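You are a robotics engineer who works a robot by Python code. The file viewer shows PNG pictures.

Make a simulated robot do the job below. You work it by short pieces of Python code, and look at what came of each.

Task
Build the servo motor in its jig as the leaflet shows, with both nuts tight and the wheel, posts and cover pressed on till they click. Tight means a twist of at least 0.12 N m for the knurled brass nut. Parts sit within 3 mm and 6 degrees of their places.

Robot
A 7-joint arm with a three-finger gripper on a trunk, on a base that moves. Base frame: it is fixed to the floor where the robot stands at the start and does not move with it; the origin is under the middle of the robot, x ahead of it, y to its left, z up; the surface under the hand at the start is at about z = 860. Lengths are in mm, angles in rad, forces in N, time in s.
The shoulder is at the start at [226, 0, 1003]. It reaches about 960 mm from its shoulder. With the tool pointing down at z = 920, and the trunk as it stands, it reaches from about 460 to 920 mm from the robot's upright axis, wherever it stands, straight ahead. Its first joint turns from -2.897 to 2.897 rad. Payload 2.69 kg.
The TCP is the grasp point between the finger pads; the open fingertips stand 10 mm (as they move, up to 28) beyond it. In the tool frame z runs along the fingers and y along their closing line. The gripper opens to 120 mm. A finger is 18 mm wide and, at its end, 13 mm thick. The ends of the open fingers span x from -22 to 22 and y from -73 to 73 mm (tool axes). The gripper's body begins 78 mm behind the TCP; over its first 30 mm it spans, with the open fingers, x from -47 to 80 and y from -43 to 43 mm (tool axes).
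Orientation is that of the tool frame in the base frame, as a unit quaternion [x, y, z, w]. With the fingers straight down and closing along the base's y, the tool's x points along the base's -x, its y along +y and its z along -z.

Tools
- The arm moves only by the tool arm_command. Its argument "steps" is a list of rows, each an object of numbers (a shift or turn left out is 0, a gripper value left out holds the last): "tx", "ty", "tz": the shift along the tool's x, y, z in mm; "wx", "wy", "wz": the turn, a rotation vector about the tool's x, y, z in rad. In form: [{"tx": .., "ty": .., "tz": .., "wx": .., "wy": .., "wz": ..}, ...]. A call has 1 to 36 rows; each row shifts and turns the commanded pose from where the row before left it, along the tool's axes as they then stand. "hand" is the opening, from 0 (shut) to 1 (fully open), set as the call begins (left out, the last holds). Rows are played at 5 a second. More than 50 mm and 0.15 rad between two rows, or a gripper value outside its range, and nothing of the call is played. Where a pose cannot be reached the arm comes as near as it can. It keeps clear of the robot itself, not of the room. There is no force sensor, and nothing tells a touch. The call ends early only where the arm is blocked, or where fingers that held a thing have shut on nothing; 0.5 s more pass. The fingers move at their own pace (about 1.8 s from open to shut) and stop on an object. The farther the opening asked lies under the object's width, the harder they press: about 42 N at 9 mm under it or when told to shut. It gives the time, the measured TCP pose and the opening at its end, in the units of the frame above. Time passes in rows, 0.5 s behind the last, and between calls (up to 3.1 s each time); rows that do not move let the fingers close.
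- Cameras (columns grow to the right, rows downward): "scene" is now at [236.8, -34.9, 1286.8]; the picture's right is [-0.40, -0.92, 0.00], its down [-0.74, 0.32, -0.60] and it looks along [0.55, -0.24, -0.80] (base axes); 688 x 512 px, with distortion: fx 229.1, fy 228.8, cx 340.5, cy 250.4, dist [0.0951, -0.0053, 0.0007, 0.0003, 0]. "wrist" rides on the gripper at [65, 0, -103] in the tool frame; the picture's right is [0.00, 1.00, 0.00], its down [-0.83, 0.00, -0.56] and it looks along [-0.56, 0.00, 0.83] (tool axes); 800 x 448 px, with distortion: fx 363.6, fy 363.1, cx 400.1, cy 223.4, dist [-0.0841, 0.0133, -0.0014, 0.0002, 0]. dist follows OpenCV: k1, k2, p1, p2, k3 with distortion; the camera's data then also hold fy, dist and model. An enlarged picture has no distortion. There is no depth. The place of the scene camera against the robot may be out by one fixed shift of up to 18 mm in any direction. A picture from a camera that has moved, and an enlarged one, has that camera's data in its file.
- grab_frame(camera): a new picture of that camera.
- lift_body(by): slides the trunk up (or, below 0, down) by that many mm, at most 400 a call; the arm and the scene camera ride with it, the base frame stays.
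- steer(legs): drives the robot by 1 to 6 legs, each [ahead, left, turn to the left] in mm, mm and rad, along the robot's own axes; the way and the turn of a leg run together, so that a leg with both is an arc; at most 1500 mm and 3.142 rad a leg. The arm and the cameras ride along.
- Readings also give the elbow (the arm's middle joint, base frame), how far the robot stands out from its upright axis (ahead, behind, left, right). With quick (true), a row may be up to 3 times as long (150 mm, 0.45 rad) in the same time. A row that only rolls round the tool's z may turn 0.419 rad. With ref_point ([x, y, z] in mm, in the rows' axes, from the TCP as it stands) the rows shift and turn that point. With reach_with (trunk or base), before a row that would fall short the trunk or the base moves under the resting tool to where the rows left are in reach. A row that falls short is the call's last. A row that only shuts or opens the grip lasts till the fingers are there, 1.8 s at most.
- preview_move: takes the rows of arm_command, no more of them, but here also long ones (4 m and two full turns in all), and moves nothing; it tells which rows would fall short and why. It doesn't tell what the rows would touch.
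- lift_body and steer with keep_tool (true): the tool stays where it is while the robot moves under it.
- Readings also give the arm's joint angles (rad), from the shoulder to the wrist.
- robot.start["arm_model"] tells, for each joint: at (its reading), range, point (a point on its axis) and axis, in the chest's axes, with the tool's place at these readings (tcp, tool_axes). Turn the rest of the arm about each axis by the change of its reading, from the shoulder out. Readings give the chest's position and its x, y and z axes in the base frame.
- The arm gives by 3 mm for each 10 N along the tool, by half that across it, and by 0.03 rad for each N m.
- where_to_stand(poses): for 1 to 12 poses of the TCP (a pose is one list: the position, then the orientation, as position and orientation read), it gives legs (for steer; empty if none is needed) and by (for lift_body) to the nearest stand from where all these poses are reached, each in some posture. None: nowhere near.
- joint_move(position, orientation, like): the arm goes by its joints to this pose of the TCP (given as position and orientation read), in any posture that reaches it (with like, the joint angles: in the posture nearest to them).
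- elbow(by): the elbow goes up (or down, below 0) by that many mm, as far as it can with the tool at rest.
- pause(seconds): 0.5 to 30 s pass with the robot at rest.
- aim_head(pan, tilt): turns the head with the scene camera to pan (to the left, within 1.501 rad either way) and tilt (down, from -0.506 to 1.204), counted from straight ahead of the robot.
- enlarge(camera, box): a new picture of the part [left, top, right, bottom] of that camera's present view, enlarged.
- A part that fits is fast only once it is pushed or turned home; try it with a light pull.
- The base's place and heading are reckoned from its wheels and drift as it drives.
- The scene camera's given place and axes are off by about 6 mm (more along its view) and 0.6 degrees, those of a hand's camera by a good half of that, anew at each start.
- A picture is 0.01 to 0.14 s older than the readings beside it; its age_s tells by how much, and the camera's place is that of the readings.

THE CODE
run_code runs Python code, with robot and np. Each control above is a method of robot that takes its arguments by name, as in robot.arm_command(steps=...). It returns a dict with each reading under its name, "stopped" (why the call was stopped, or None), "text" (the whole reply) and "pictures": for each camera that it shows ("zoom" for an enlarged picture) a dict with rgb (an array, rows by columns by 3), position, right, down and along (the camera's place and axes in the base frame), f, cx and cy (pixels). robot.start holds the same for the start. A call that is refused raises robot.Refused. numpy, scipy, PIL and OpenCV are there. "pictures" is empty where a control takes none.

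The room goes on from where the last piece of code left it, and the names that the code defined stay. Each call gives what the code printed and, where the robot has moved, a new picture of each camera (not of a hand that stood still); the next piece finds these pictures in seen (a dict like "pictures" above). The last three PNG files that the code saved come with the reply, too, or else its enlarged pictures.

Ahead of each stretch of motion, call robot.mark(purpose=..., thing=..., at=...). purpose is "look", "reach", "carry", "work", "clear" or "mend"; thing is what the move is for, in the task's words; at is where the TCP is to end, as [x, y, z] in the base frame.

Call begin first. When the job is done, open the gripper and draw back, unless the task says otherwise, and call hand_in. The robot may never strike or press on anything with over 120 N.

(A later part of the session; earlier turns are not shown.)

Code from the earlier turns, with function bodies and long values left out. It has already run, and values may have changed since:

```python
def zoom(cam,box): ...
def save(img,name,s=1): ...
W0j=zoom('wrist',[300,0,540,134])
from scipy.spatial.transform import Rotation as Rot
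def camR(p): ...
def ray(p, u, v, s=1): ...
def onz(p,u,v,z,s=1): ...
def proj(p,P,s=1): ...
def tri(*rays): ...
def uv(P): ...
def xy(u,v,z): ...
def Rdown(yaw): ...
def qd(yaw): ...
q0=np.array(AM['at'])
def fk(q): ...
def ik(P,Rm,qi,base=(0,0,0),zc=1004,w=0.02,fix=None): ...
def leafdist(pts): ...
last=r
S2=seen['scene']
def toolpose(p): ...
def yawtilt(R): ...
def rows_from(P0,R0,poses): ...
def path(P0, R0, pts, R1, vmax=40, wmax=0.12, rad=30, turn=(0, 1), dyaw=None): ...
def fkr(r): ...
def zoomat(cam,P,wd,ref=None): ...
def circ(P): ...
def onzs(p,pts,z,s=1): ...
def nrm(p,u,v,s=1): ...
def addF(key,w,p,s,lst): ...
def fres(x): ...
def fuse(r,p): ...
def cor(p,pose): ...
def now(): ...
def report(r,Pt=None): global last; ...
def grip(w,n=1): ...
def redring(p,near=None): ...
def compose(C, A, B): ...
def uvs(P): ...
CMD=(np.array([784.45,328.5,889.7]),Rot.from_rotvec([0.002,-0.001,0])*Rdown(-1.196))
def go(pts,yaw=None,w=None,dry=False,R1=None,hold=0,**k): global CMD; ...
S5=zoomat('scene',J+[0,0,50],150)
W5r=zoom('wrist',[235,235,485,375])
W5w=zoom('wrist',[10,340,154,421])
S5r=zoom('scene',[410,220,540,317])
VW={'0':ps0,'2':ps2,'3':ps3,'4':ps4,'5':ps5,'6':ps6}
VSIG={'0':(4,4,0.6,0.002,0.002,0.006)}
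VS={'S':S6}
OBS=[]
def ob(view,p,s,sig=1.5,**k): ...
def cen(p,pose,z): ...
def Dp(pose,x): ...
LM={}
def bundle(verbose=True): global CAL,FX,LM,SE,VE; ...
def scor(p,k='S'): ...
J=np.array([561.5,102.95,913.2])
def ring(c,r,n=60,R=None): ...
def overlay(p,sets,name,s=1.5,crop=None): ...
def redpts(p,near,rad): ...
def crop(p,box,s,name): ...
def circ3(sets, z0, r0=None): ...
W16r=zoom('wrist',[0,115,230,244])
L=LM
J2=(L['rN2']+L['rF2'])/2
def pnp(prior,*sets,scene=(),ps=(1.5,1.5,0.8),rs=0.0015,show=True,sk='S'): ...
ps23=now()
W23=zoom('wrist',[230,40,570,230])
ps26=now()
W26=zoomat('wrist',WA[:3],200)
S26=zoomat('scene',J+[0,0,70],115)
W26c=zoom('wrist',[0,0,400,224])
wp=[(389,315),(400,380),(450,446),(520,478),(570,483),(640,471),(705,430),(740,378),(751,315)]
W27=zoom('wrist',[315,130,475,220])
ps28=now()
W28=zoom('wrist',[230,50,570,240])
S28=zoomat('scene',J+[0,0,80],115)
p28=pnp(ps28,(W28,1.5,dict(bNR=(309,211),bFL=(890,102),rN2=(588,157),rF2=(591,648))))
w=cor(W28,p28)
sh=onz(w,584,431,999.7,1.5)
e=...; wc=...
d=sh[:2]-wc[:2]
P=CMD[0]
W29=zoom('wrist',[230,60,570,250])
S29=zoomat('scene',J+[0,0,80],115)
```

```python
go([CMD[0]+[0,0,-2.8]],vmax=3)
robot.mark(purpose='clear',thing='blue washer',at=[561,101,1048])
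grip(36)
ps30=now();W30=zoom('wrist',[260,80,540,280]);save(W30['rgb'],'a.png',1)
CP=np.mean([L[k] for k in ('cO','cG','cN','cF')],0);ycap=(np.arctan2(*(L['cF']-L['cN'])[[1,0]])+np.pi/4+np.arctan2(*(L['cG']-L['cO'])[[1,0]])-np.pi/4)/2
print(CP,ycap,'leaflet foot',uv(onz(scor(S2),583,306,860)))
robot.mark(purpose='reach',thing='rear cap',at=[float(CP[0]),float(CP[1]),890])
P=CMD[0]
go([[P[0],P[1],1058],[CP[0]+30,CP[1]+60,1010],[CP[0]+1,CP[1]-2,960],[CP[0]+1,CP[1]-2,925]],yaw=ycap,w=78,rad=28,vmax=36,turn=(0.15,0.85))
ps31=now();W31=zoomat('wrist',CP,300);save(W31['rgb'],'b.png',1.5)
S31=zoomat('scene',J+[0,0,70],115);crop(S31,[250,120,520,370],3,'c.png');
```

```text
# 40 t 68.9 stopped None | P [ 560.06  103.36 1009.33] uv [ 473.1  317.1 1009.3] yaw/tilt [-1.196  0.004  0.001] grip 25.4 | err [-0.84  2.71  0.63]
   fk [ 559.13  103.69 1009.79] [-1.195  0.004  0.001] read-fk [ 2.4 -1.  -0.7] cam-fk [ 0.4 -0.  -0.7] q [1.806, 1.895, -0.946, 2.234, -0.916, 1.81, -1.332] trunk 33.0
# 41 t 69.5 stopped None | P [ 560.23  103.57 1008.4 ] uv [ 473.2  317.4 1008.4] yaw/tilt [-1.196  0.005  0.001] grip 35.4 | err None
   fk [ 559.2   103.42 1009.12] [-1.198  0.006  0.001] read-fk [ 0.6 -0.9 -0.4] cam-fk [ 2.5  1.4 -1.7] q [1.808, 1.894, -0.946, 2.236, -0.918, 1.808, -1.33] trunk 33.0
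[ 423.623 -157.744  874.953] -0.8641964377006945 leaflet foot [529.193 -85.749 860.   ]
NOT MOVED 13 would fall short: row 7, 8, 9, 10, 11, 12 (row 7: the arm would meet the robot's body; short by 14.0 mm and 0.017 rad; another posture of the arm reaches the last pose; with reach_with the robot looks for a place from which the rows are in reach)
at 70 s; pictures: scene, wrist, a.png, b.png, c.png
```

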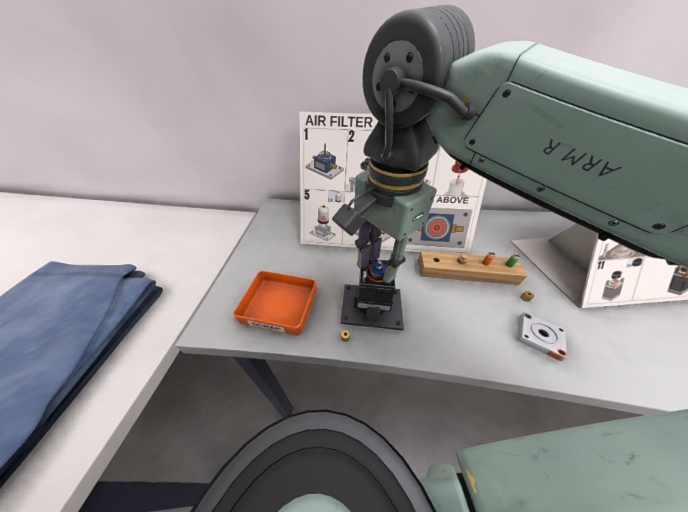

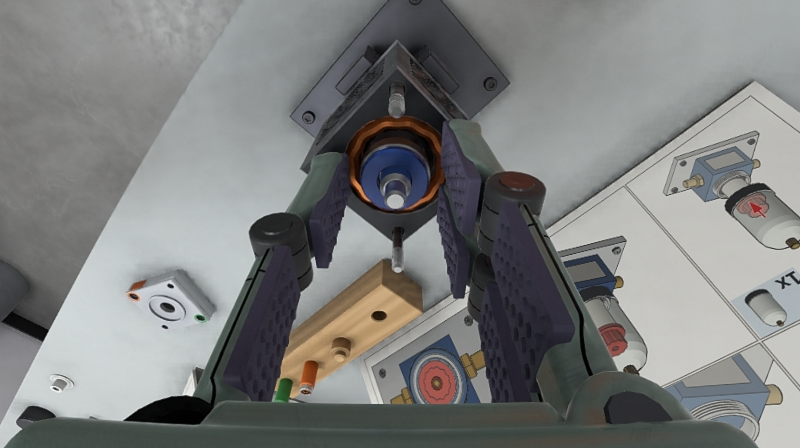

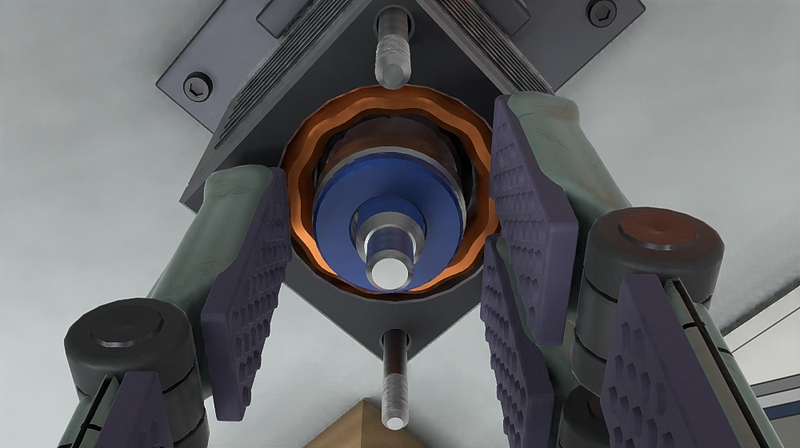

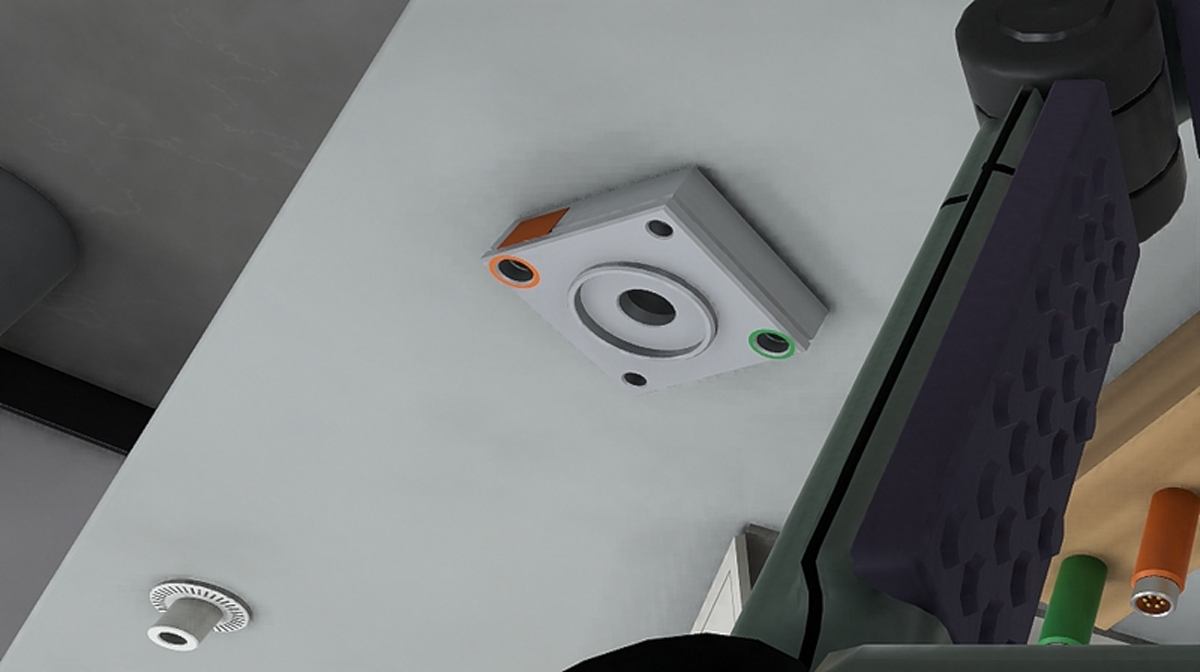

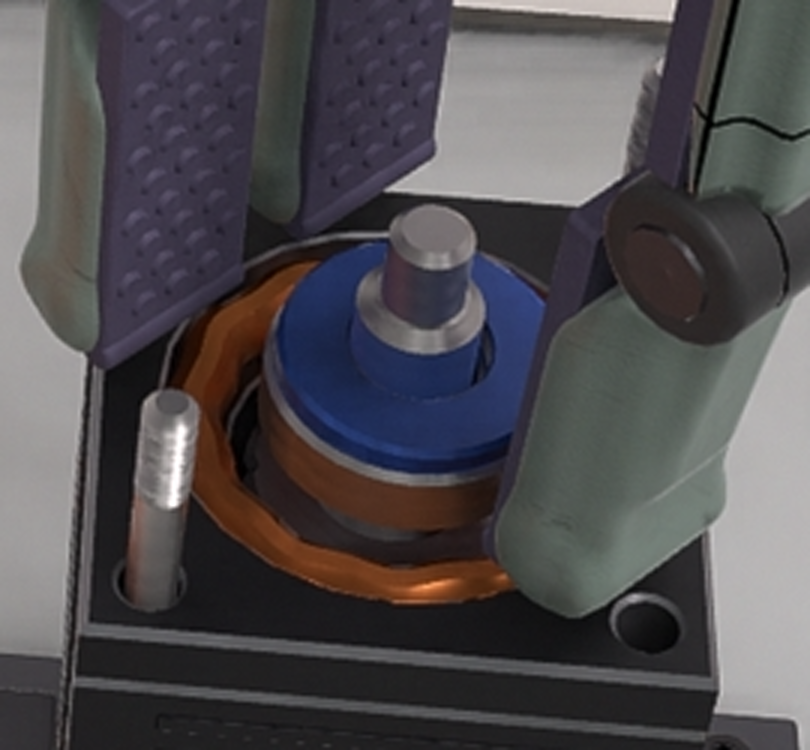

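```python
def leaf2(p):
    p=uv(p);a=np.array([529,-86,860.]);b=np.array([625,-510,860.]);e1=(b-a)/np.linalg.norm(b-a);e2=np.array([-e1[1]*0.5,e1[0]*0.5,0.866])
    d2=np.linalg.norm(p-(a+e1*np.clip((p-a)@e1,0,430)+e2*np.clip((p-a)@e2,0,305)))
    s=np.clip((p[0]-640)*0.5+(p[2]-860)*0.866,0,300);d1=np.linalg.norm(p-np.array([640+0.5*s,np.clip(p[1],88,510),860+0.866*s]))
    return min(d1,d2)
ps_=path(CMD[0],CMD[1],[[P[0],P[1],1058],[CP[0]+30,CP[1]+60,1010],[CP[0]+1,CP[1]-2,960],[CP[0]+1,CP[1]-2,925]],Rdown(ycap),rad=28,vmax=36)
for i in (5,6,7):
    q,e,pts=ik(ps_[i][0],Rdown(-1.2).as_matrix(),np.array(last['joint angles']),(86.4,259.8,0.002),fix=(1,1.92));print(i,uv(ps_[i][0]),q)
w5=cor(W5w,VE['5']);save(W5w['rgb'],'a.png')
print('wheel',uv(onz(cor(W31,ps31),200,606,861,1.5)))
T2=dict(jig=(474,317,1030),nut1=(405,362,890),cap=(451,23,890),nut2=(532,10,890),green=(590,32,935),wheel=(410,-262,890),cover=(410,-398,895),coverUp=(410,-380,960),mid=(440,150,1050),mid2=(460,240,1060))
for bs in [(-20,0,-0.408),(-20,0,-0.6),(-30,40,-0.7),(-40,-40,-0.408),(-10,80,-0.9)]:
    b=xy(bs[0],bs[1],0);print('base',bs)
    for n,t in T2.items():
        q,e,pts=ik(xy(*t),Rdown(-1.5).as_matrix(),q0,(b[0],b[1],bs[2]),fix=(1,1.78+(t[2]-890)*0.001))
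        print('  ',n,q.round(2),round(e,1),'elbow',uv(pts[3]).round(),round(min(leaf2(pts[3]+(pts[5]-pts[3])*t) for t in np.linspace(0,1,10))))
```

```text
5 [ 463.109  180.541 1029.287] [ 2.148  1.92  -0.99   2.082 -0.959  1.857 -1.81 ]
6 [ 460.228  147.781 1022.288] [ 2.209  1.92  -1.033  2.051 -0.994  1.843 -1.92 ]
7 [ 457.354  115.032 1015.242] [ 2.257  1.92  -1.079  2.011 -1.029  1.829 -2.025]
wheel [ 408.454 -250.933  861.   ]
base (-20, 0, -0.408)
   jig [ 0.14  1.92 -1.12  1.84 -1.09  1.88 -0.19] 0.0 elbow [ 540.  -16. 1140.] 135
   nut1 [-0.    1.78 -1.36  2.06 -1.28  1.66  0.05] 0.0 elbow [ 556.   36. 1084.] 131
   cap [ 1.25  1.78 -1.14  2.56 -1.1   1.62 -0.69] 0.0 elbow [ 346. -321. 1091.] 213
   nut2 [ 1.18  1.78 -1.26  2.33 -1.21  1.64 -0.86] 0.0 elbow [ 370. -311. 1087.] 145
   green [ 1.02  1.83 -1.24  2.1  -1.18  1.72 -0.9 ] 0.0 elbow [ 415. -277. 1104.] 124
   wheel [ 2.11  1.78 -1.27  2.31 -1.21  1.64 -1.8 ] 0.0 elbow [  55. -318. 1087.] 267
   cover [ 2.1   1.78 -1.38  1.94 -1.3   1.67 -2.17] 0.0 elbow [  60. -320. 1085.] 295
   coverUp [ 2.09  1.85 -1.25  1.91 -1.19  1.77 -2.14] 0.0 elbow [  64. -314. 1112.] 324
   mid [ 0.68  1.94 -0.85  2.18 -0.82  1.88 -0.29] 0.0 elbow [ 477. -185. 1154.] 210
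   mid2 [ 0.36  1.95 -0.97  1.97 -0.95  1.92 -0.2 ] 0.0 elbow [ 522.  -87. 1154.] 153
base (-20, 0, -0.6)
   jig [-0.18  1.92 -1.17  1.72 -1.14  1.89 -0.2 ] 0.0 elbow [ 535.  -16. 1138.] 138
   nut1 [-0.31  1.78 -1.39  1.92 -1.31  1.66  0.02] 0.0 elbow [ 546.   32. 1083.] 134
   cap [ 0.87  1.78 -1.17  2.52 -1.12  1.62 -0.54] 0.0 elbow [ 399. -333. 1091.] 205
   nut2 [ 0.85  1.78 -1.27  2.31 -1.22  1.64 -0.74] 0.0 elbow [ 408. -328. 1087.] 142
   green [ 0.7   1.83 -1.25  2.06 -1.19  1.72 -0.81] 0.0 elbow [ 444. -292. 1103.] 121
   wheel [ 1.87  1.78 -1.23  2.4  -1.18  1.64 -1.66] 0.0 elbow [  66. -367. 1088.] 267
   cover [ 1.91  1.78 -1.34  2.06 -1.27  1.66 -2.06] 0.0 elbow [  53. -362. 1086.] 295
   coverUp [ 1.9   1.85 -1.2   2.03 -1.15  1.76 -2.03] 0.0 elbow [  58. -356. 1114.] 324
   mid [ 0.32  1.94 -0.91  2.11 -0.88  1.89 -0.22] 0.0 elbow [ 500. -181. 1152.] 189
   mid2 [ 0.03  1.95 -1.03  1.88 -1.01  1.93 -0.18] 0.0 elbow [ 528.  -85. 1152.] 147
base (-30, 40, -0.7)
   jig [-0.21  1.92 -1.16  1.74 -1.14  1.89 -0.24] 0.0 elbow [ 521.  -18. 1139.] 149
   nut1 [-0.34  1.78 -1.38  1.95 -1.31  1.66 -0.01] 0.0 elbow [ 535.   27. 1083.] 138
   cap [ 0.84  1.78 -1.18  2.49 -1.14  1.63 -0.63] 0.0 elbow [ 365. -327. 1090.] 210
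   nut2 [ 0.78  1.78 -1.29  2.27 -1.23  1.65 -0.82] 0.0 elbow [ 382. -317. 1087.] 144
   green [ 0.63  1.83 -1.26  2.03 -1.2   1.72 -0.88] 0.0 elbow [ 421. -281. 1103.] 123
   wheel [ 1.73  1.78 -1.26  2.33 -1.21  1.64 -1.7 ] 0.0 elbow [  62. -354. 1087.] 267
   cover [ 1.76  1.78 -1.37  1.98 -1.29  1.67 -2.09] 0.0 elbow [  54. -351. 1086.] 295
   coverUp [ 1.75  1.85 -1.23  1.95 -1.18  1.77 -2.06] 0.0 elbow [  60. -345. 1113.] 324
   mid [ 0.3   1.94 -0.91  2.1  -0.89  1.89 -0.3 ] 0.0 elbow [ 474. -185. 1152.] 212
   mid2 [-0.01  1.95 -1.02  1.88 -1.01  1.93 -0.24] 0.0 elbow [ 509.  -89. 1153.] 164
base (-40, -40, -0.408)
   jig [ 0.03  1.92 -1.18  1.7  -1.15  1.89 -0.25] 0.0 elbow [ 520.  -18. 1138.] 150
   nut1 [-0.09  1.78 -1.39  1.91 -1.31  1.66 -0.02] 0.0 elbow [ 532.   26. 1083.] 139
   cap [ 1.07  1.78 -1.19  2.48 -1.14  1.63 -0.58] 0.0 elbow [ 383. -330. 1090.] 208
   nut2 [ 1.03  1.78 -1.29  2.26 -1.23  1.65 -0.78] 0.0 elbow [ 395. -323. 1086.] 143
   green [ 0.88  1.83 -1.27  2.02 -1.21  1.72 -0.85] 0.0 elbow [ 431. -286. 1103.] 122
   wheel [ 2.01  1.78 -1.25  2.36 -1.2   1.64 -1.65] 0.0 elbow [  67. -371. 1088.] 267
   cover [ 2.06  1.78 -1.35  2.02 -1.28  1.67 -2.05] 0.0 elbow [  52. -366. 1086.] 295
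   coverUp [ 2.05  1.85 -1.22  1.99 -1.17  1.76 -2.01] 0.0 elbow [  58. -360. 1113.] 324
   mid [ 0.54  1.94 -0.93  2.08 -0.9   1.89 -0.27] 0.0 elbow [ 482. -184. 1152.] 204
   mid2 [ 0.24  1.95 -1.04  1.85 -1.03  1.93 -0.23] 0.0 elbow [ 511.  -88. 1152.] 161
base (-10, 80, -0.9)
   jig [-0.42  1.92 -1.16  1.74 -1.14  1.89 -0.24] 0.0 elbow [ 524.  -18. 1139.] 147
   nut1 [-0.55  1.78 -1.38  1.95 -1.31  1.66 -0.01] 0.0 elbow [ 537.   28. 1083.] 137
   cap [ 0.63  1.78 -1.18  2.5  -1.13  1.63 -0.62] 0.0 elbow [ 369. -328. 1090.] 210
   nut2 [ 0.58  1.78 -1.29  2.28 -1.23  1.65 -0.81] 0.0 elbow [ 385. -318. 1087.] 144
   green [ 0.43  1.83 -1.26  2.03 -1.2   1.72 -0.87] 0.0 elbow [ 424. -282. 1103.] 123
   wheel [ 1.54  1.78 -1.26  2.34 -1.2   1.64 -1.7 ] 0.0 elbow [  62. -355. 1087.] 267
   cover [ 1.57  1.78 -1.36  1.99 -1.29  1.67 -2.08] 0.0 elbow [  54. -352. 1086.] 295
   coverUp [ 1.56  1.85 -1.23  1.96 -1.18  1.76 -2.05] 0.0 elbow [  60. -346. 1113.] 324
   mid [ 0.09  1.94 -0.91  2.11 -0.88  1.89 -0.29] 0.0 elbow [ 478. -184. 1152.] 208
   mid2 [-0.21  1.95 -1.02  1.89 -1.01  1.93 -0.23] 0.0 elbow [ 512.  -88. 1153.] 161
at 70 s; pictures: a.png
```

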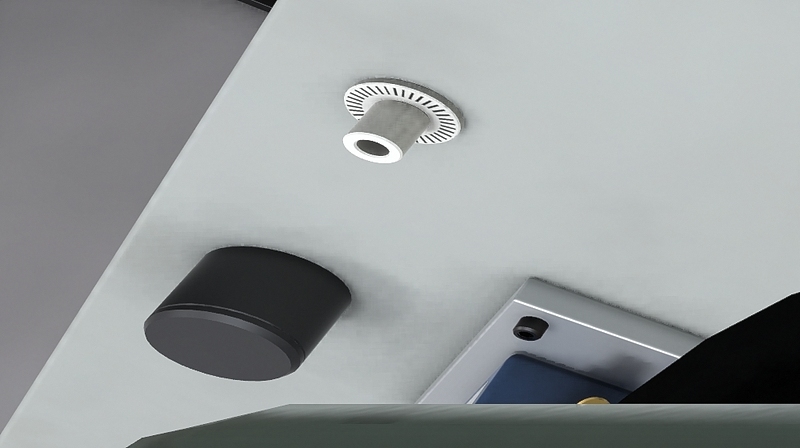

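```python
robot.mark(purpose='clear',thing='blue washer',at=[561,101,1055])
go([[CMD[0][0],CMD[0][1],1056]],w=78,vmax=22)
Pb=now();eb=(Pb[0]-CMD[0],CMD[1]*Pb[1].inv())
robot.mark(purpose='reach',thing='rear cap',at=[float(CP[0]),float(CP[1]),890])
d=xy(-28,-288,0)
r=robot.steer(legs=[[float(d[0]),float(d[1]),0.0]]);report(r)
r=robot.steer(legs=[[0.0,0.0,-0.55]],keep_tool=True);print(r['text']);report(r)
```

```text
# 42 t 70.8 stopped None | P [ 560.    104.71 1056.51] uv [ 472.5  318.3 1056.5] yaw/tilt [-1.196  0.006  0.002] grip 78.2 | err [-0.9   4.06  0.51]
   fk [ 560.15  105.22 1056.38] [-1.197  0.007  0.001] read-fk [-0.3 -1.2  0.3] cam-fk [-0.1 -0.3  0.1] q [1.775, 1.934, -0.862, 2.135, -0.852, 1.895, -1.326] trunk 33.0
# 43 t 74.2 stopped None | P [ 420.09 -158.44 1055.3 ] uv [ 448.5   21.2 1055.3] yaw/tilt [-1.203  0.005  0.002] grip 78.2 | err None
   fk [ 420.65 -158.73 1055.78] [-1.206  0.006  0.   ] read-fk [-0.6  0.2 -0.3] cam-fk [-1.   0.6 -1.2] q [1.737, 1.892, -0.846, 2.135, -0.871, 1.937, -1.288] trunk 33.0
clock: 75.7
position: [420.3, -156.7, 1054.6]
orientation: [0.565, 0.825, 0.0, 0.002]
grip_width: 78.2
joint angles: [1.623, 1.943, -0.846, 2.159, -0.829, 1.887, -1.246]
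elbow: [146.5, -352.1, 1154.9]
trunk travel left (down, up): [-580.0, 33.0]
robot x, y, heading: [-53.9, -3.2, -0.113]
stands out: [549.0, 306.0, 306.0, 405.0]
chest position: [73.8, -13.3, 1002.8]
chest axes: [[0.9941, -0.1082, -0.0001], [0.1082, 0.9941, -0.0001], [0.0001, 0.0001, 1.0]]
head pan, tilt: [-0.3, 0.801]
cut short: leg 1
# 44 t 75.7 stopped None | P [ 421.17 -156.63 1054.86] uv [ 448.7   23.3 1054.9] yaw/tilt [-1.2    0.003 -0.001] grip 78.2 | err None
   fk [ 421.41 -157.24 1055.16] [-1.202  0.004 -0.003] read-fk [-1.1  0.5 -0.6] cam-fk [ 0.4  1.3 -0.4] q [1.623, 1.943, -0.846, 2.159, -0.829, 1.887, -1.246] trunk 33.0
at 76 s; pictures: scene, wrist
```

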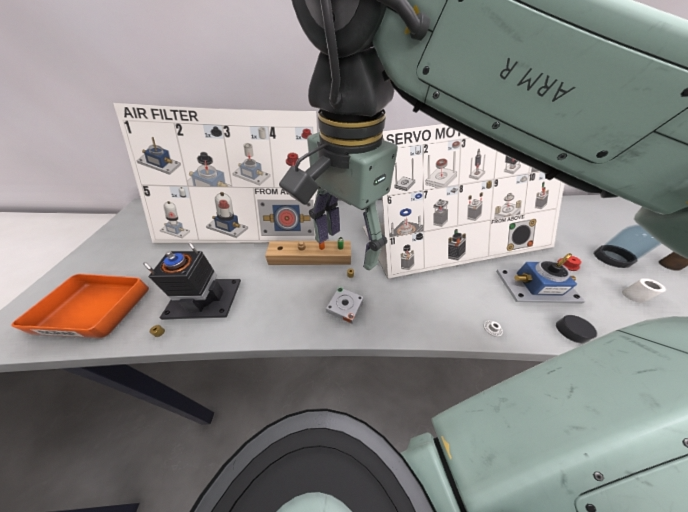

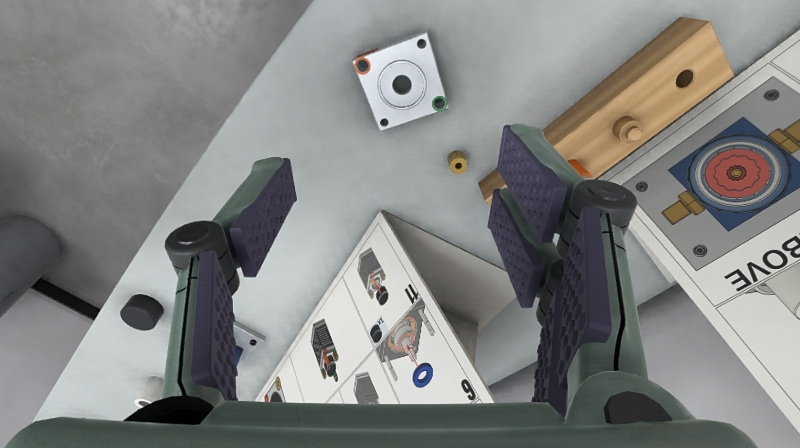

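```python
ps32=now();CMD=ps32
W32=zoom('wrist',[290,15,590,183]);save(W32['rgb'],'a.png',1.5)
W32r=zoom('wrist',[540,0,800,146]);save(W32r['rgb'],'b.png',1)
S32=zoom('scene',[135,200,385,386]);save(S32['rgb'],'c.png',2)
W32w=zoom('wrist',[70,250,230,340])
```

```text
at 76 s; pictures: a.png, b.png, c.png
```

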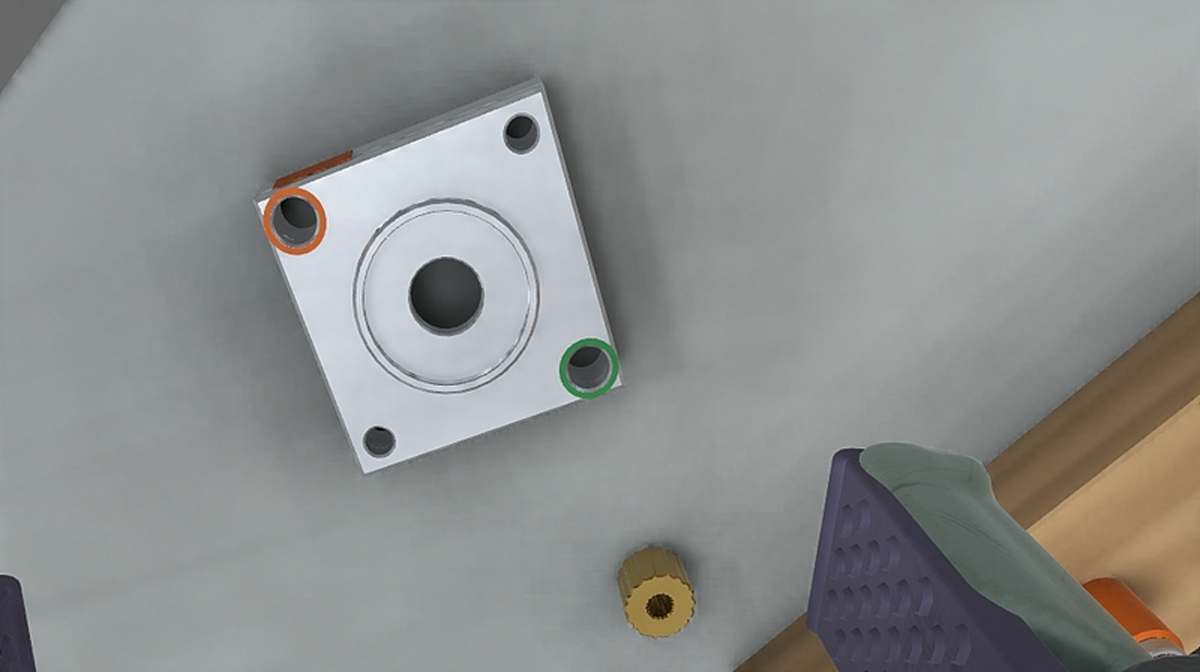

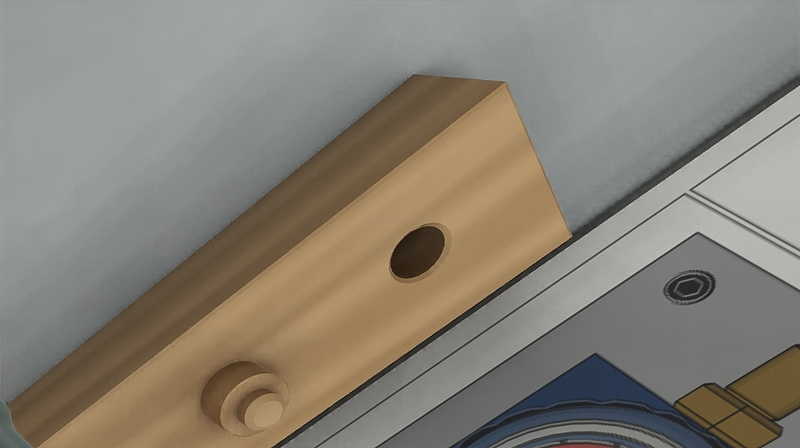

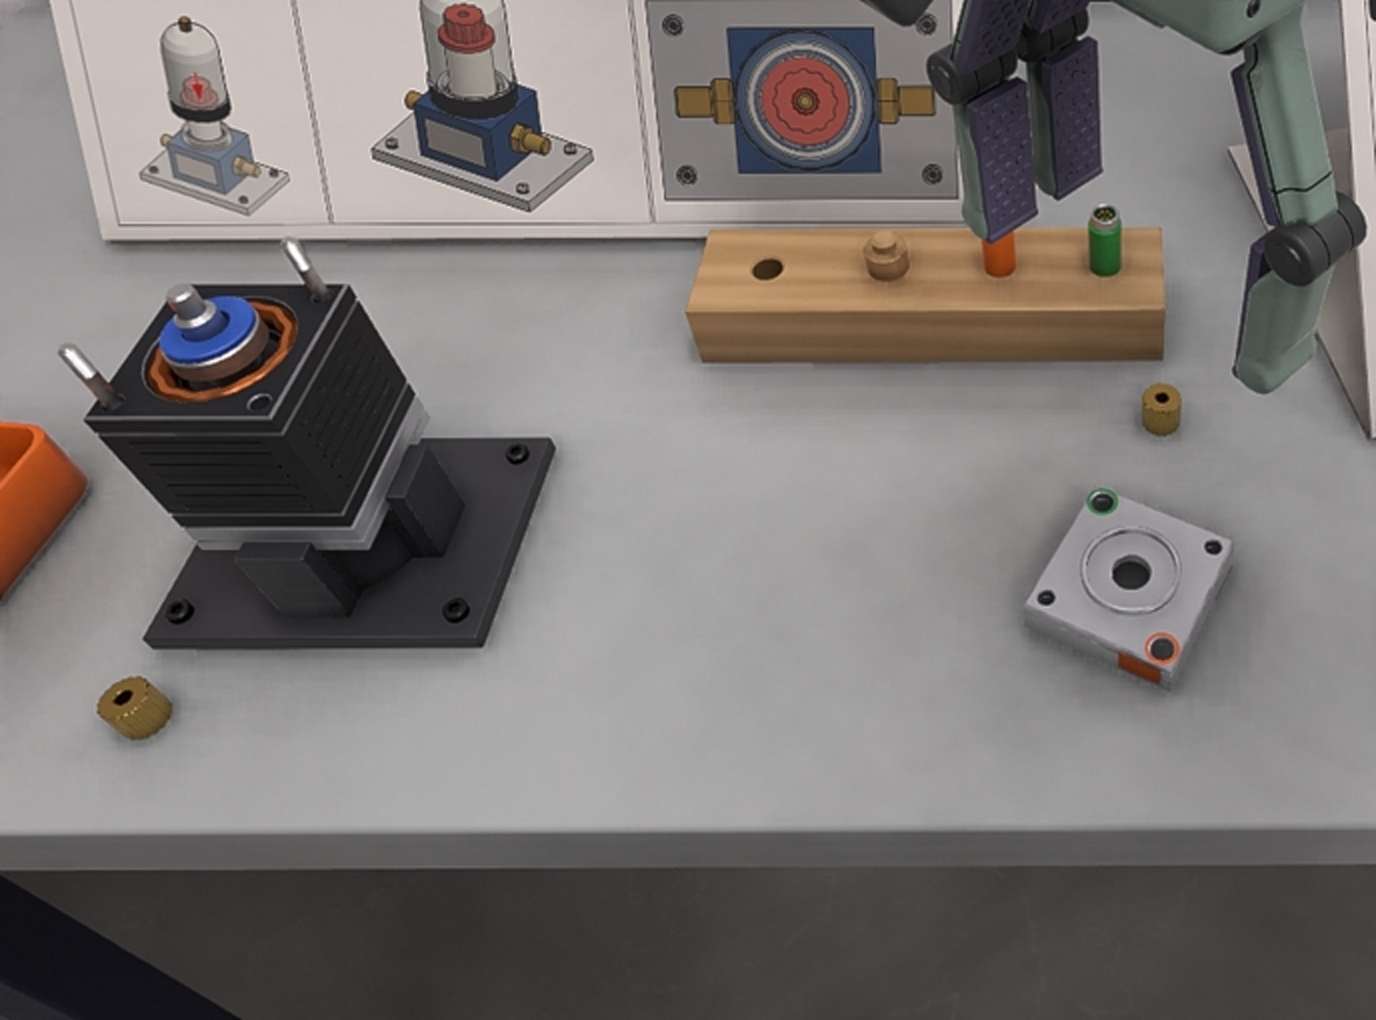

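```python
VW['32']=ps32;VSIG['32']=(6,6,0.6,0.0015,0.0015,0.02);VS['B']=S32;VW['26']=ps26
ob('26',W26c,1.5,cG=(424,363),cN=(211,92),cF=(236,440),nut2=(622,608));ob('26',W26,1.5,peg=(570,341))
OBS[:]=[o for o in OBS if (o[0],o[1])!=('8','peg')]
ob('32',W32,1.5,cO=(295,221),cG=(589,368),cN=(521,134),cF=(379,442),nut2=(659,606))
ob('32',W32r,1,kNL=(506,82),kFL=(572,237),peg=(265,414))
ob('B',S32,2,cO=(1162,649),cG=(1102,501),cN=(1046,597),cF=(1213,547),nut2=(1162,397),green=(1104,214),peg=(884,238),kNL=(686,311),kNR=(1166,309),kFL=(707,230),bNL=(177,607),bNR=(455,606),bFR=(516,450),rN2=(66,349),rF2=(289,241),nut1=(122,697))
ob('0',W0j,1.5,nut1=(869,70));ob('S',S5,1.5,nut1=(346,753))
bundle();L=LM
_fuse=fuse
def setoff(meas,true):
    global OFF
    dy=yawtilt(true[1])[0]-yawtilt(meas[1])[0];Rz=Rot.from_euler('z',dy);t=true[0]-Rz.apply(meas[0]);t[2]=0;OFF=(Rz,t);print('OFF',dy,true[0]-meas[0])
def fuse(r,p):
    P,R=_fuse(r,p);return OFF[0].apply(P)+OFF[1],OFF[0]*R
setoff(ps32,VE['32']);CMD=now()
CP=np.mean([L[k] for k in ('cO','cG','cN','cF')],0);ycap=(np.arctan2(*(L['cF']-L['cN'])[[1,0]])+np.arctan2(*(L['cG']-L['cO'])[[1,0]]))/2;print(CP,ycap)
go([[CP[0],CP[1],960],[CP[0],CP[1],912]],yaw=ycap,vmax=32,turn=(0,0.85))
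ps33=now();W33=zoomat('wrist',CP,300);save(W33['rgb'],'b.png',1.5)
```

```text
cal [-0.271  2.289  1.152] [-0.72   0.479 -0.979] [27.811 46.397  8.795 13.084  0.157  1.714]
 view 0 [-1.84 -1.95  0.43] [ 1.4 -0.7 -0.4]
 view 2 [-0.64  0.3  -0.21] [0.3 0.5 0.1]
 view 3 [ 0.64 -0.3   0.21] [-0.1 -0.2  0. ]
 view 4 [0. 0. 0.] [0. 0. 0.]
 view 5 [-0.24 -0.22 -0.4 ] [ 0.2 -0.6  0.5]
 view 6 [ 0.55 -0.16 -0.31] [0.8 0.4 0.5]
 view 16 [-0.02  0.25 -0.06] [ 0.2 -1.3 -1.3]
 view 8 [-0.07  0.29  0.25] [-0.7  0.9 -0.2]
 view 10 [-0.06  0.02 -0.25] [ 0.   1.  -0.2]
 view 32 [-1.46 -1.54  0.47] [ 0.2 -0.4 -2.3]
 view 26 [-0.1  -0.18  0.23] [-0.4  0.4  1.1]
 view S [  4.42   6.09 -14.94] [ 2.1 -5.1  3.3]
 view B [  5.39   5.09 -14.21] [ 0.3 -0.2 -1.3]
  @hb [ 2.05  0.26 22.05] [0.6 0.1 1.1];  @sFL [-21.73  22.65   8.09] [1.  0.3 1.2];  @sFR [-21.7  -23.     8.33] [0.8 0.2 1. ];  @sNL [23.83 22.94  8.42] [0.5 0.2 1. ];  @sNR [ 23.91 -22.78   8.62] [0.5 0.2 0.9];  @sbNL [30.01 29.44 67.27] [0.5 0.3 1. ];  @sbNR [ 30.38 -28.92  67.26] [0.4 0.2 1. ];  @stNL [29.94 29.22  9.1 ] [0.4 0.2 0.9];  @stNR [ 30.26 -28.9    9.24] [0.4 0.2 0.9];  bA [784.09 329.31 867.99] [0.9 1.3 3.7];  bFL [613.21 134.99 870.96] [0.4 0.4 0.9];  bFR [574.21  43.19 870.96] [0.4 0.5 0.9];  bNL [549.31 162.25 870.96] [0.4 0.4 0.9];  bNR [509.92  70.78 870.95] [0.3 0.4 0.9];  cF [ 421.27 -189.53  874.68] [0.6 0.8 0.9];  cG [ 455.95 -159.88  875.03] [0.5 0.7 0.9];  cN [ 426.3  -125.38  874.69] [0.5 0.7 0.9];  cO [ 391.77 -154.82  875.03] [0.6 0.8 0.9];  fFL [599.2  118.18 913.18] [0.4 0.4 0.9];  fFR [576.3   65.43 913.18] [0.4 0.5 0.9];  fNL [546.77 140.77 913.19] [0.4 0.4 0.9];  fNR [524.17  87.94 913.19] [0.3 0.4 0.9];  gNL [546.38 140.99 913.19] [0.4 0.5 0.9];  gNR [523.71  87.62 913.19] [0.4 0.5 0.9];  green [ 555.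   -203.96  923.29] [0.5 1.  0.9];  kFL [646.49 -53.16 892.07] [0.4 0.6 0.9];  kNL [601.15 -33.7  892.  ] [0.4 0.5 0.8];  kNR [ 522.78 -216.98  891.93] [0.5 0.9 0.9];  nut1 [515.3  174.83 875.15] [0.5 0.5 1.2];  nut2 [ 492.79 -202.    874.88] [0.5 0.8 0.9];  orange [ 572.74 -162.73  923.26] [0.5 0.9 0.9];  peg [ 591.53 -118.78  910.  ] [0.4 0.6 0.9];  rF [573.75  72.88 998.48] [0.3 0.5 0.7];  rF2 [573.27  72.67 998.45] [0.4 0.5 0.7];  rN [549.74 132.69 998.47] [0.3 0.4 0.7];  rN2 [549.32 132.53 998.45] [0.4 0.4 0.7];  rot2 [560.47 102.86 999.51] [0.4 0.5 1. ];  rotor [612.23 -71.5  978.53] [0.4 0.7 0.8];
big [('S', 'fFL', array([-0.6, -2.3]))]
OFF -0.0023088360351197768 [-1.457 -1.538  0.471]
[ 423.821 -157.402  874.855] -0.8638505477203802
# 45 t 77.5 stopped None | P [ 423.84 -157.08  912.49] uv [451.4  24.  912.5] yaw/tilt [-0.864 -0.004  0.001] grip 78.2 | err [0.02 0.33 0.49]
   fk [ 425.45 -156.03  912.2 ] [-0.864 -0.004  0.   ] read-fk [-0.3  0.8  0.6] cam-fk [-0.1  0.7  0.3] q [1.625, 1.745, -1.133, 2.421, -1.121, 1.719, -1.518] trunk 33.0
at 78 s; pictures: scene, wrist, b.png
```

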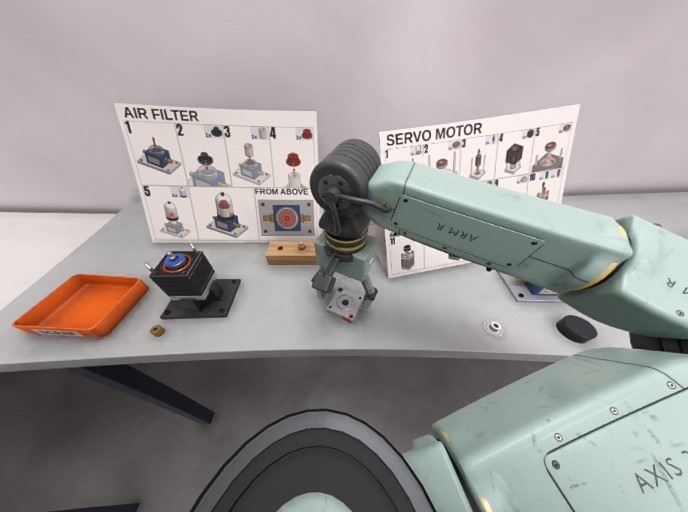

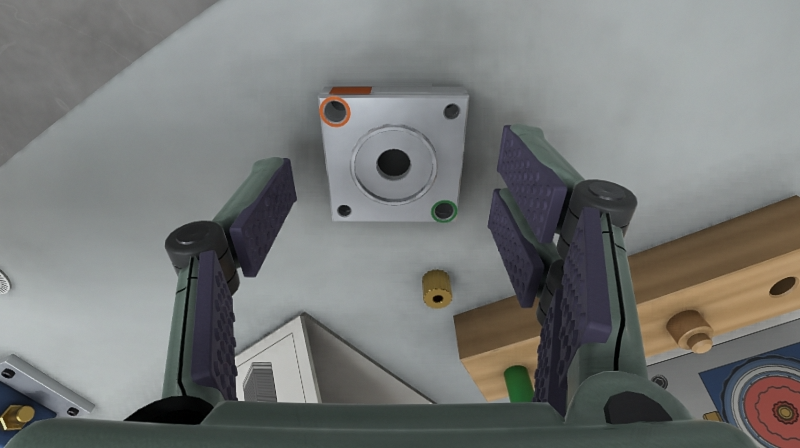

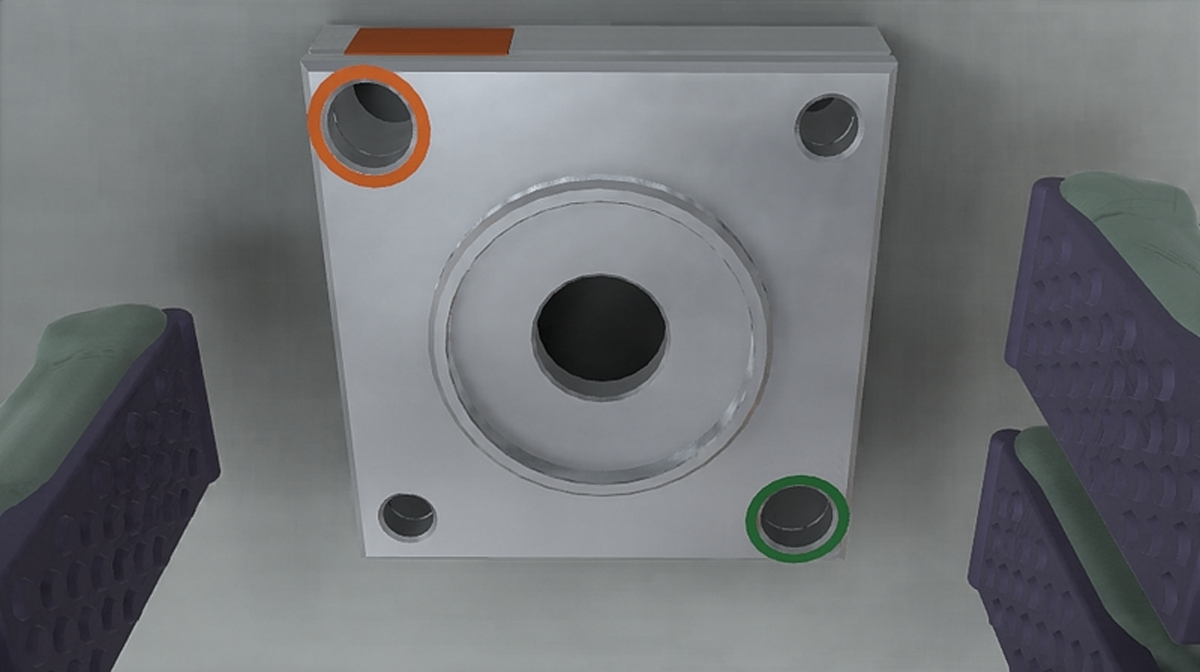

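```python
p33=pnp(ps33,(W33,1.5,dict(cO=(369,126),cG=(797,519),cN=(829,127),cF=(408,518))))
d=CP-p33[0];print(d)
go([CMD[0]+[d[0],d[1],890.6-p33[0][2]]],w=70,vmax=9)
grip(46)
ps34=now();W34=zoom('wrist',[240,90,560,269]);save(W34['rgb'],'c.png',1.5)
assert 55<last['grip_width']<60
robot.mark(purpose='carry',thing='rear cap',at=[563,104,1004])
P=CMD[0]
go([[P[0],P[1],950],xy(468,230,1052),[J2[0],J2[1],1052],[J2[0],J2[1],1038]],yaw=-0.404,rad=45,vmax=36,turn=(0.1,0.8))
ps35=now();W35=zoom('wrist',[190,15,610,250]);save(W35['rgb'],'a.png',1.5)
S35=zoomat('scene',J+[0,0,95],130);save(S35['rgb'],'b.png',1.5)
```

```text
pnp [ 423.99 -156.98  913.06] [-0.864 -0.004  0.001] res [-0.1  0.4  1.2  0.4 -0.3 -0.2 -0.5 -0.7]
[ -0.168  -0.42  -38.204]
# 46 t 78.8 stopped None | P [ 425.34 -157.13  890.42] uv [452.8  24.5 890.4] yaw/tilt [-0.864 -0.004 -0.001] grip 69.9 | err [1.68 0.69 0.88]
   fk [ 427.   -156.73  890.68] [-0.863 -0.003 -0.001] read-fk [ 0.9  0.8 -0.6] cam-fk [-1.5  2.6 -0.2] q [1.625, 1.719, -1.192, 2.445, -1.182, 1.695, -1.515] trunk 33.0
# 47 t 79.7 stopped None | P [ 425.33 -157.13  890.44] uv [452.8  24.5 890.4] yaw/tilt [-0.864 -0.004 -0.001] grip 58.1 | err None
   fk [ 427.17 -156.9   890.68] [-0.863 -0.002 -0.002] read-fk [ 0.6  1.1 -0.6] cam-fk [-1.8  2.8 -0.2] q [1.625, 1.719, -1.192, 2.445, -1.183, 1.695, -1.515] trunk 33.0
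# 48 t 82.7 stopped None | P [ 560.82  102.2  1035.98] uv [ 474.2  316.3 1036. ] yaw/tilt [-0.406  0.003  0.001] grip 58.1 | err [-0.48 -0.46 -2.02]
   fk [ 561.2   103.6  1035.86] [-0.404  0.003 -0.001] read-fk [0.6 0.1 0.8] cam-fk [ 0.8  1.3 -0.5] q [0.651, 2.039, -1.168, 1.854, -1.0, 1.782, -1.484] trunk 33.0
at 83 s; pictures: scene, wrist, c.png, a.png, b.png
```

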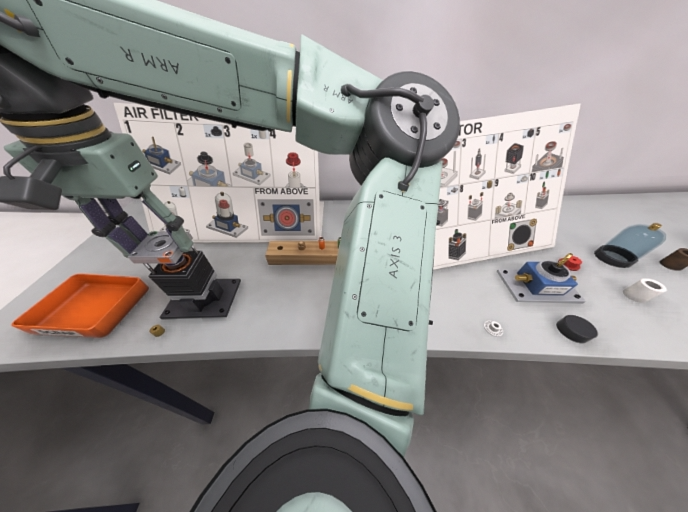

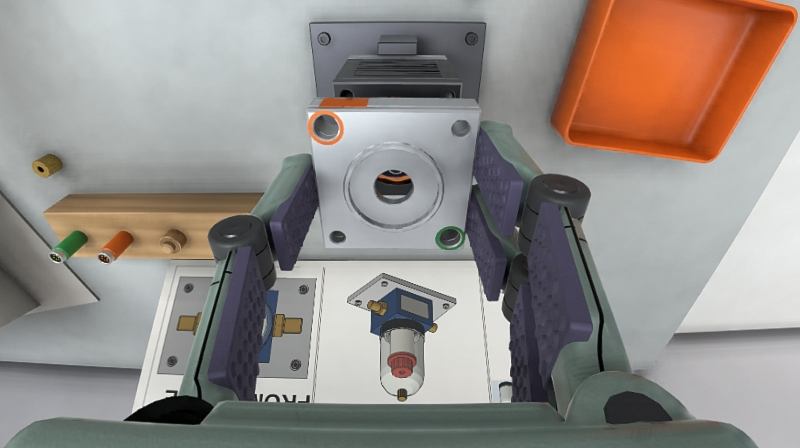

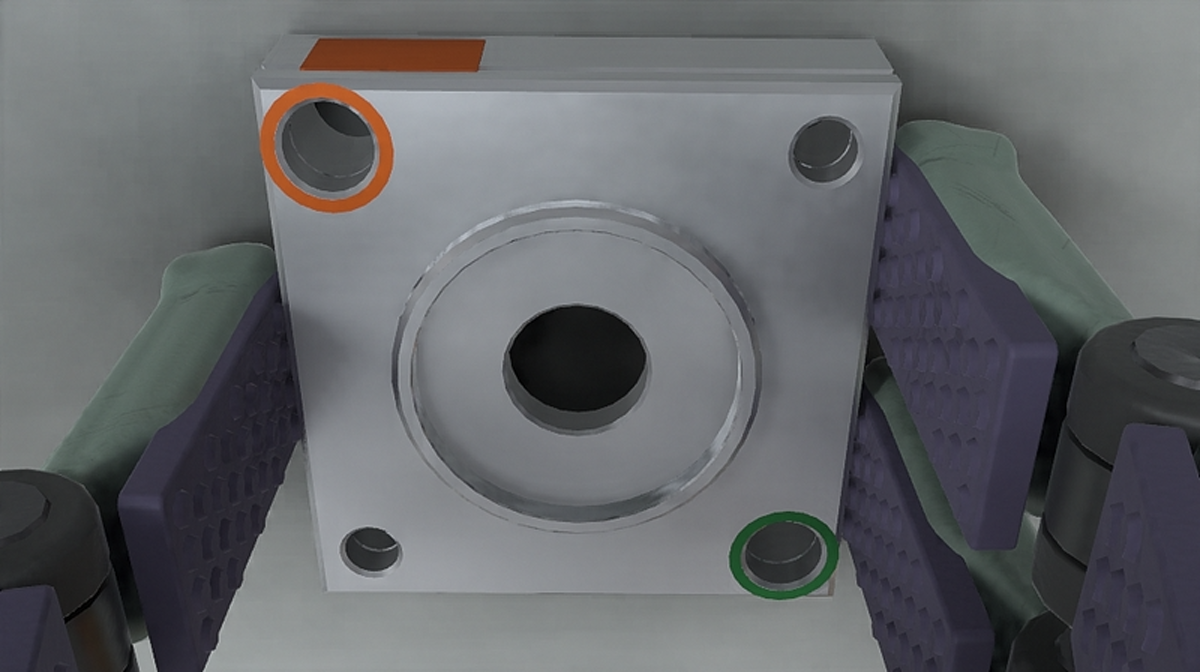

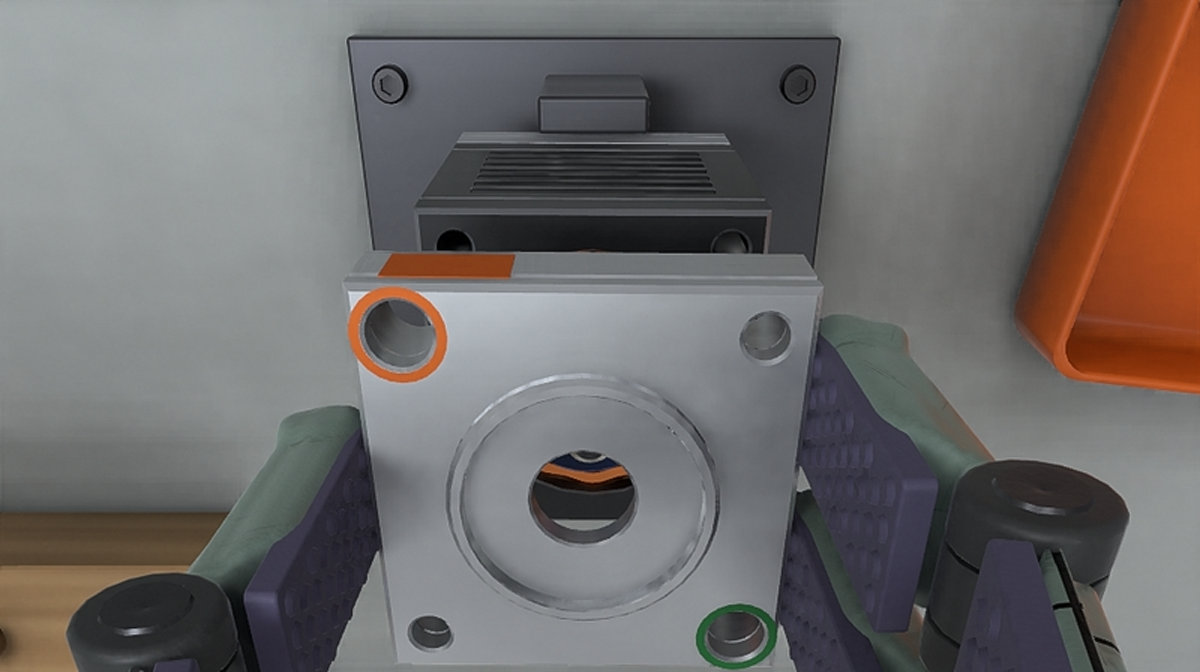

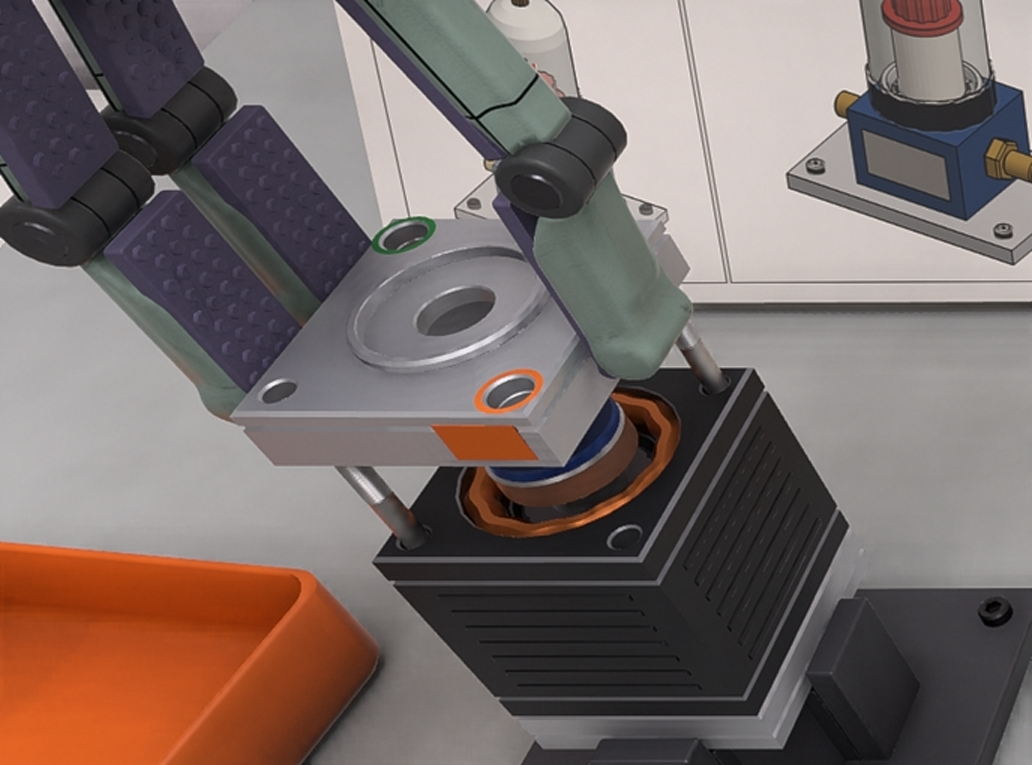

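```python
W35r=zoom('wrist',[0,140,240,275]);save(W35r['rgb'],'a.png',1)
VW['35']=ps35;VSIG['35']=(1.5,1.5,.6,.0015,.0015,.003);VW['28']=ps28;VW['23']=ps23
ob('23',W23,1.5,bNR=(298,241),bFL=(869,133),rN2=(561,181),rF2=(570,663),hNR=(342,370),tNR=(281,368))
ob('28',W28,1.5,bNR=(309,211),bFL=(890,102),rN2=(588,157),rF2=(591,648),hNR=(358,347),tNR=(296,345))
ob('S',S26,1.5,hNR=(696,489),tNR=(730,523),tNL=(415,493))
ob('35',W35,1.5,bNR=(389,86),bNL=(798,86),tNR=(414,209),tNL=(772,210),**{'@cO':(397,334),'@cN':(765,337),'@cF':(431,633),'@cG':(736,636)})
ob(('B','35'),S35,1.5,**{'@cO':(509,391),'@cN':(277,390),'@cG':(404,236)})
ob('B',S35,1.5,hNR=(625,536),tNR=(658,564),tNL=(373,563),bFR=(993,606))
bundle(False);L=LM;p35=VE['35']
print({k:L[k] for k in L if k.startswith('@c') or k in('rN2','rF2','hNR','tNR','tNL')})
cc=np.mean([L[k] for k in('@cO','@cG','@cN','@cF')],0)+[0,0,15]
J2=(L['rN2']+L['rF2'])/2;bc=p35[0]+p35[1].apply(cc);print(p35[0],yawtilt(p35[1]),'cap bottom',bc,'rods',J2,'shift',J2-bc)
print('yaw rods',np.arctan2(*(L['rF2']-L['rN2'])[[1,0]]),'cap',np.arctan2(*p35[1].apply(L['@cF']-L['@cN'])[[1,0]]))
```

```text
cal [-0.274  2.152  1.08 ] [-0.438  1.492 -1.271] [27.829 46.443  8.799 13.097  0.18   1.689]

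big [('S', 'fFL', array([-0.6, -2.2])), ('B', 'tNR', array([-4.8,  1.2]))]
{'@cF': array([-122.708,  -52.101,  154.448]), '@cG': array([-21.243,  22.308,  14.941]), '@cN': array([24.266, 22.18 , 14.163]), '@cO': array([ 24.241, -22.451,  14.817]), 'hNR': array([531.543,  91.205, 973.011]), 'rF2': array([573.255,  72.641, 998.387]), 'rN2': array([549.499, 132.278, 998.378]), 'tNL': array([546.36 , 140.832, 972.021]), 'tNR': array([523.528,  87.196, 970.499])}
[ 559.701  102.246 1036.531] [-0.407  0.003  0.001] cap bottom [578.821  85.966 971.975] rods [561.377 102.46  998.383] shift [-17.444  16.493  26.407]
yaw rods -1.1917268851003882 cap -0.8722348695680452
at 83 s; pictures: a.png
```

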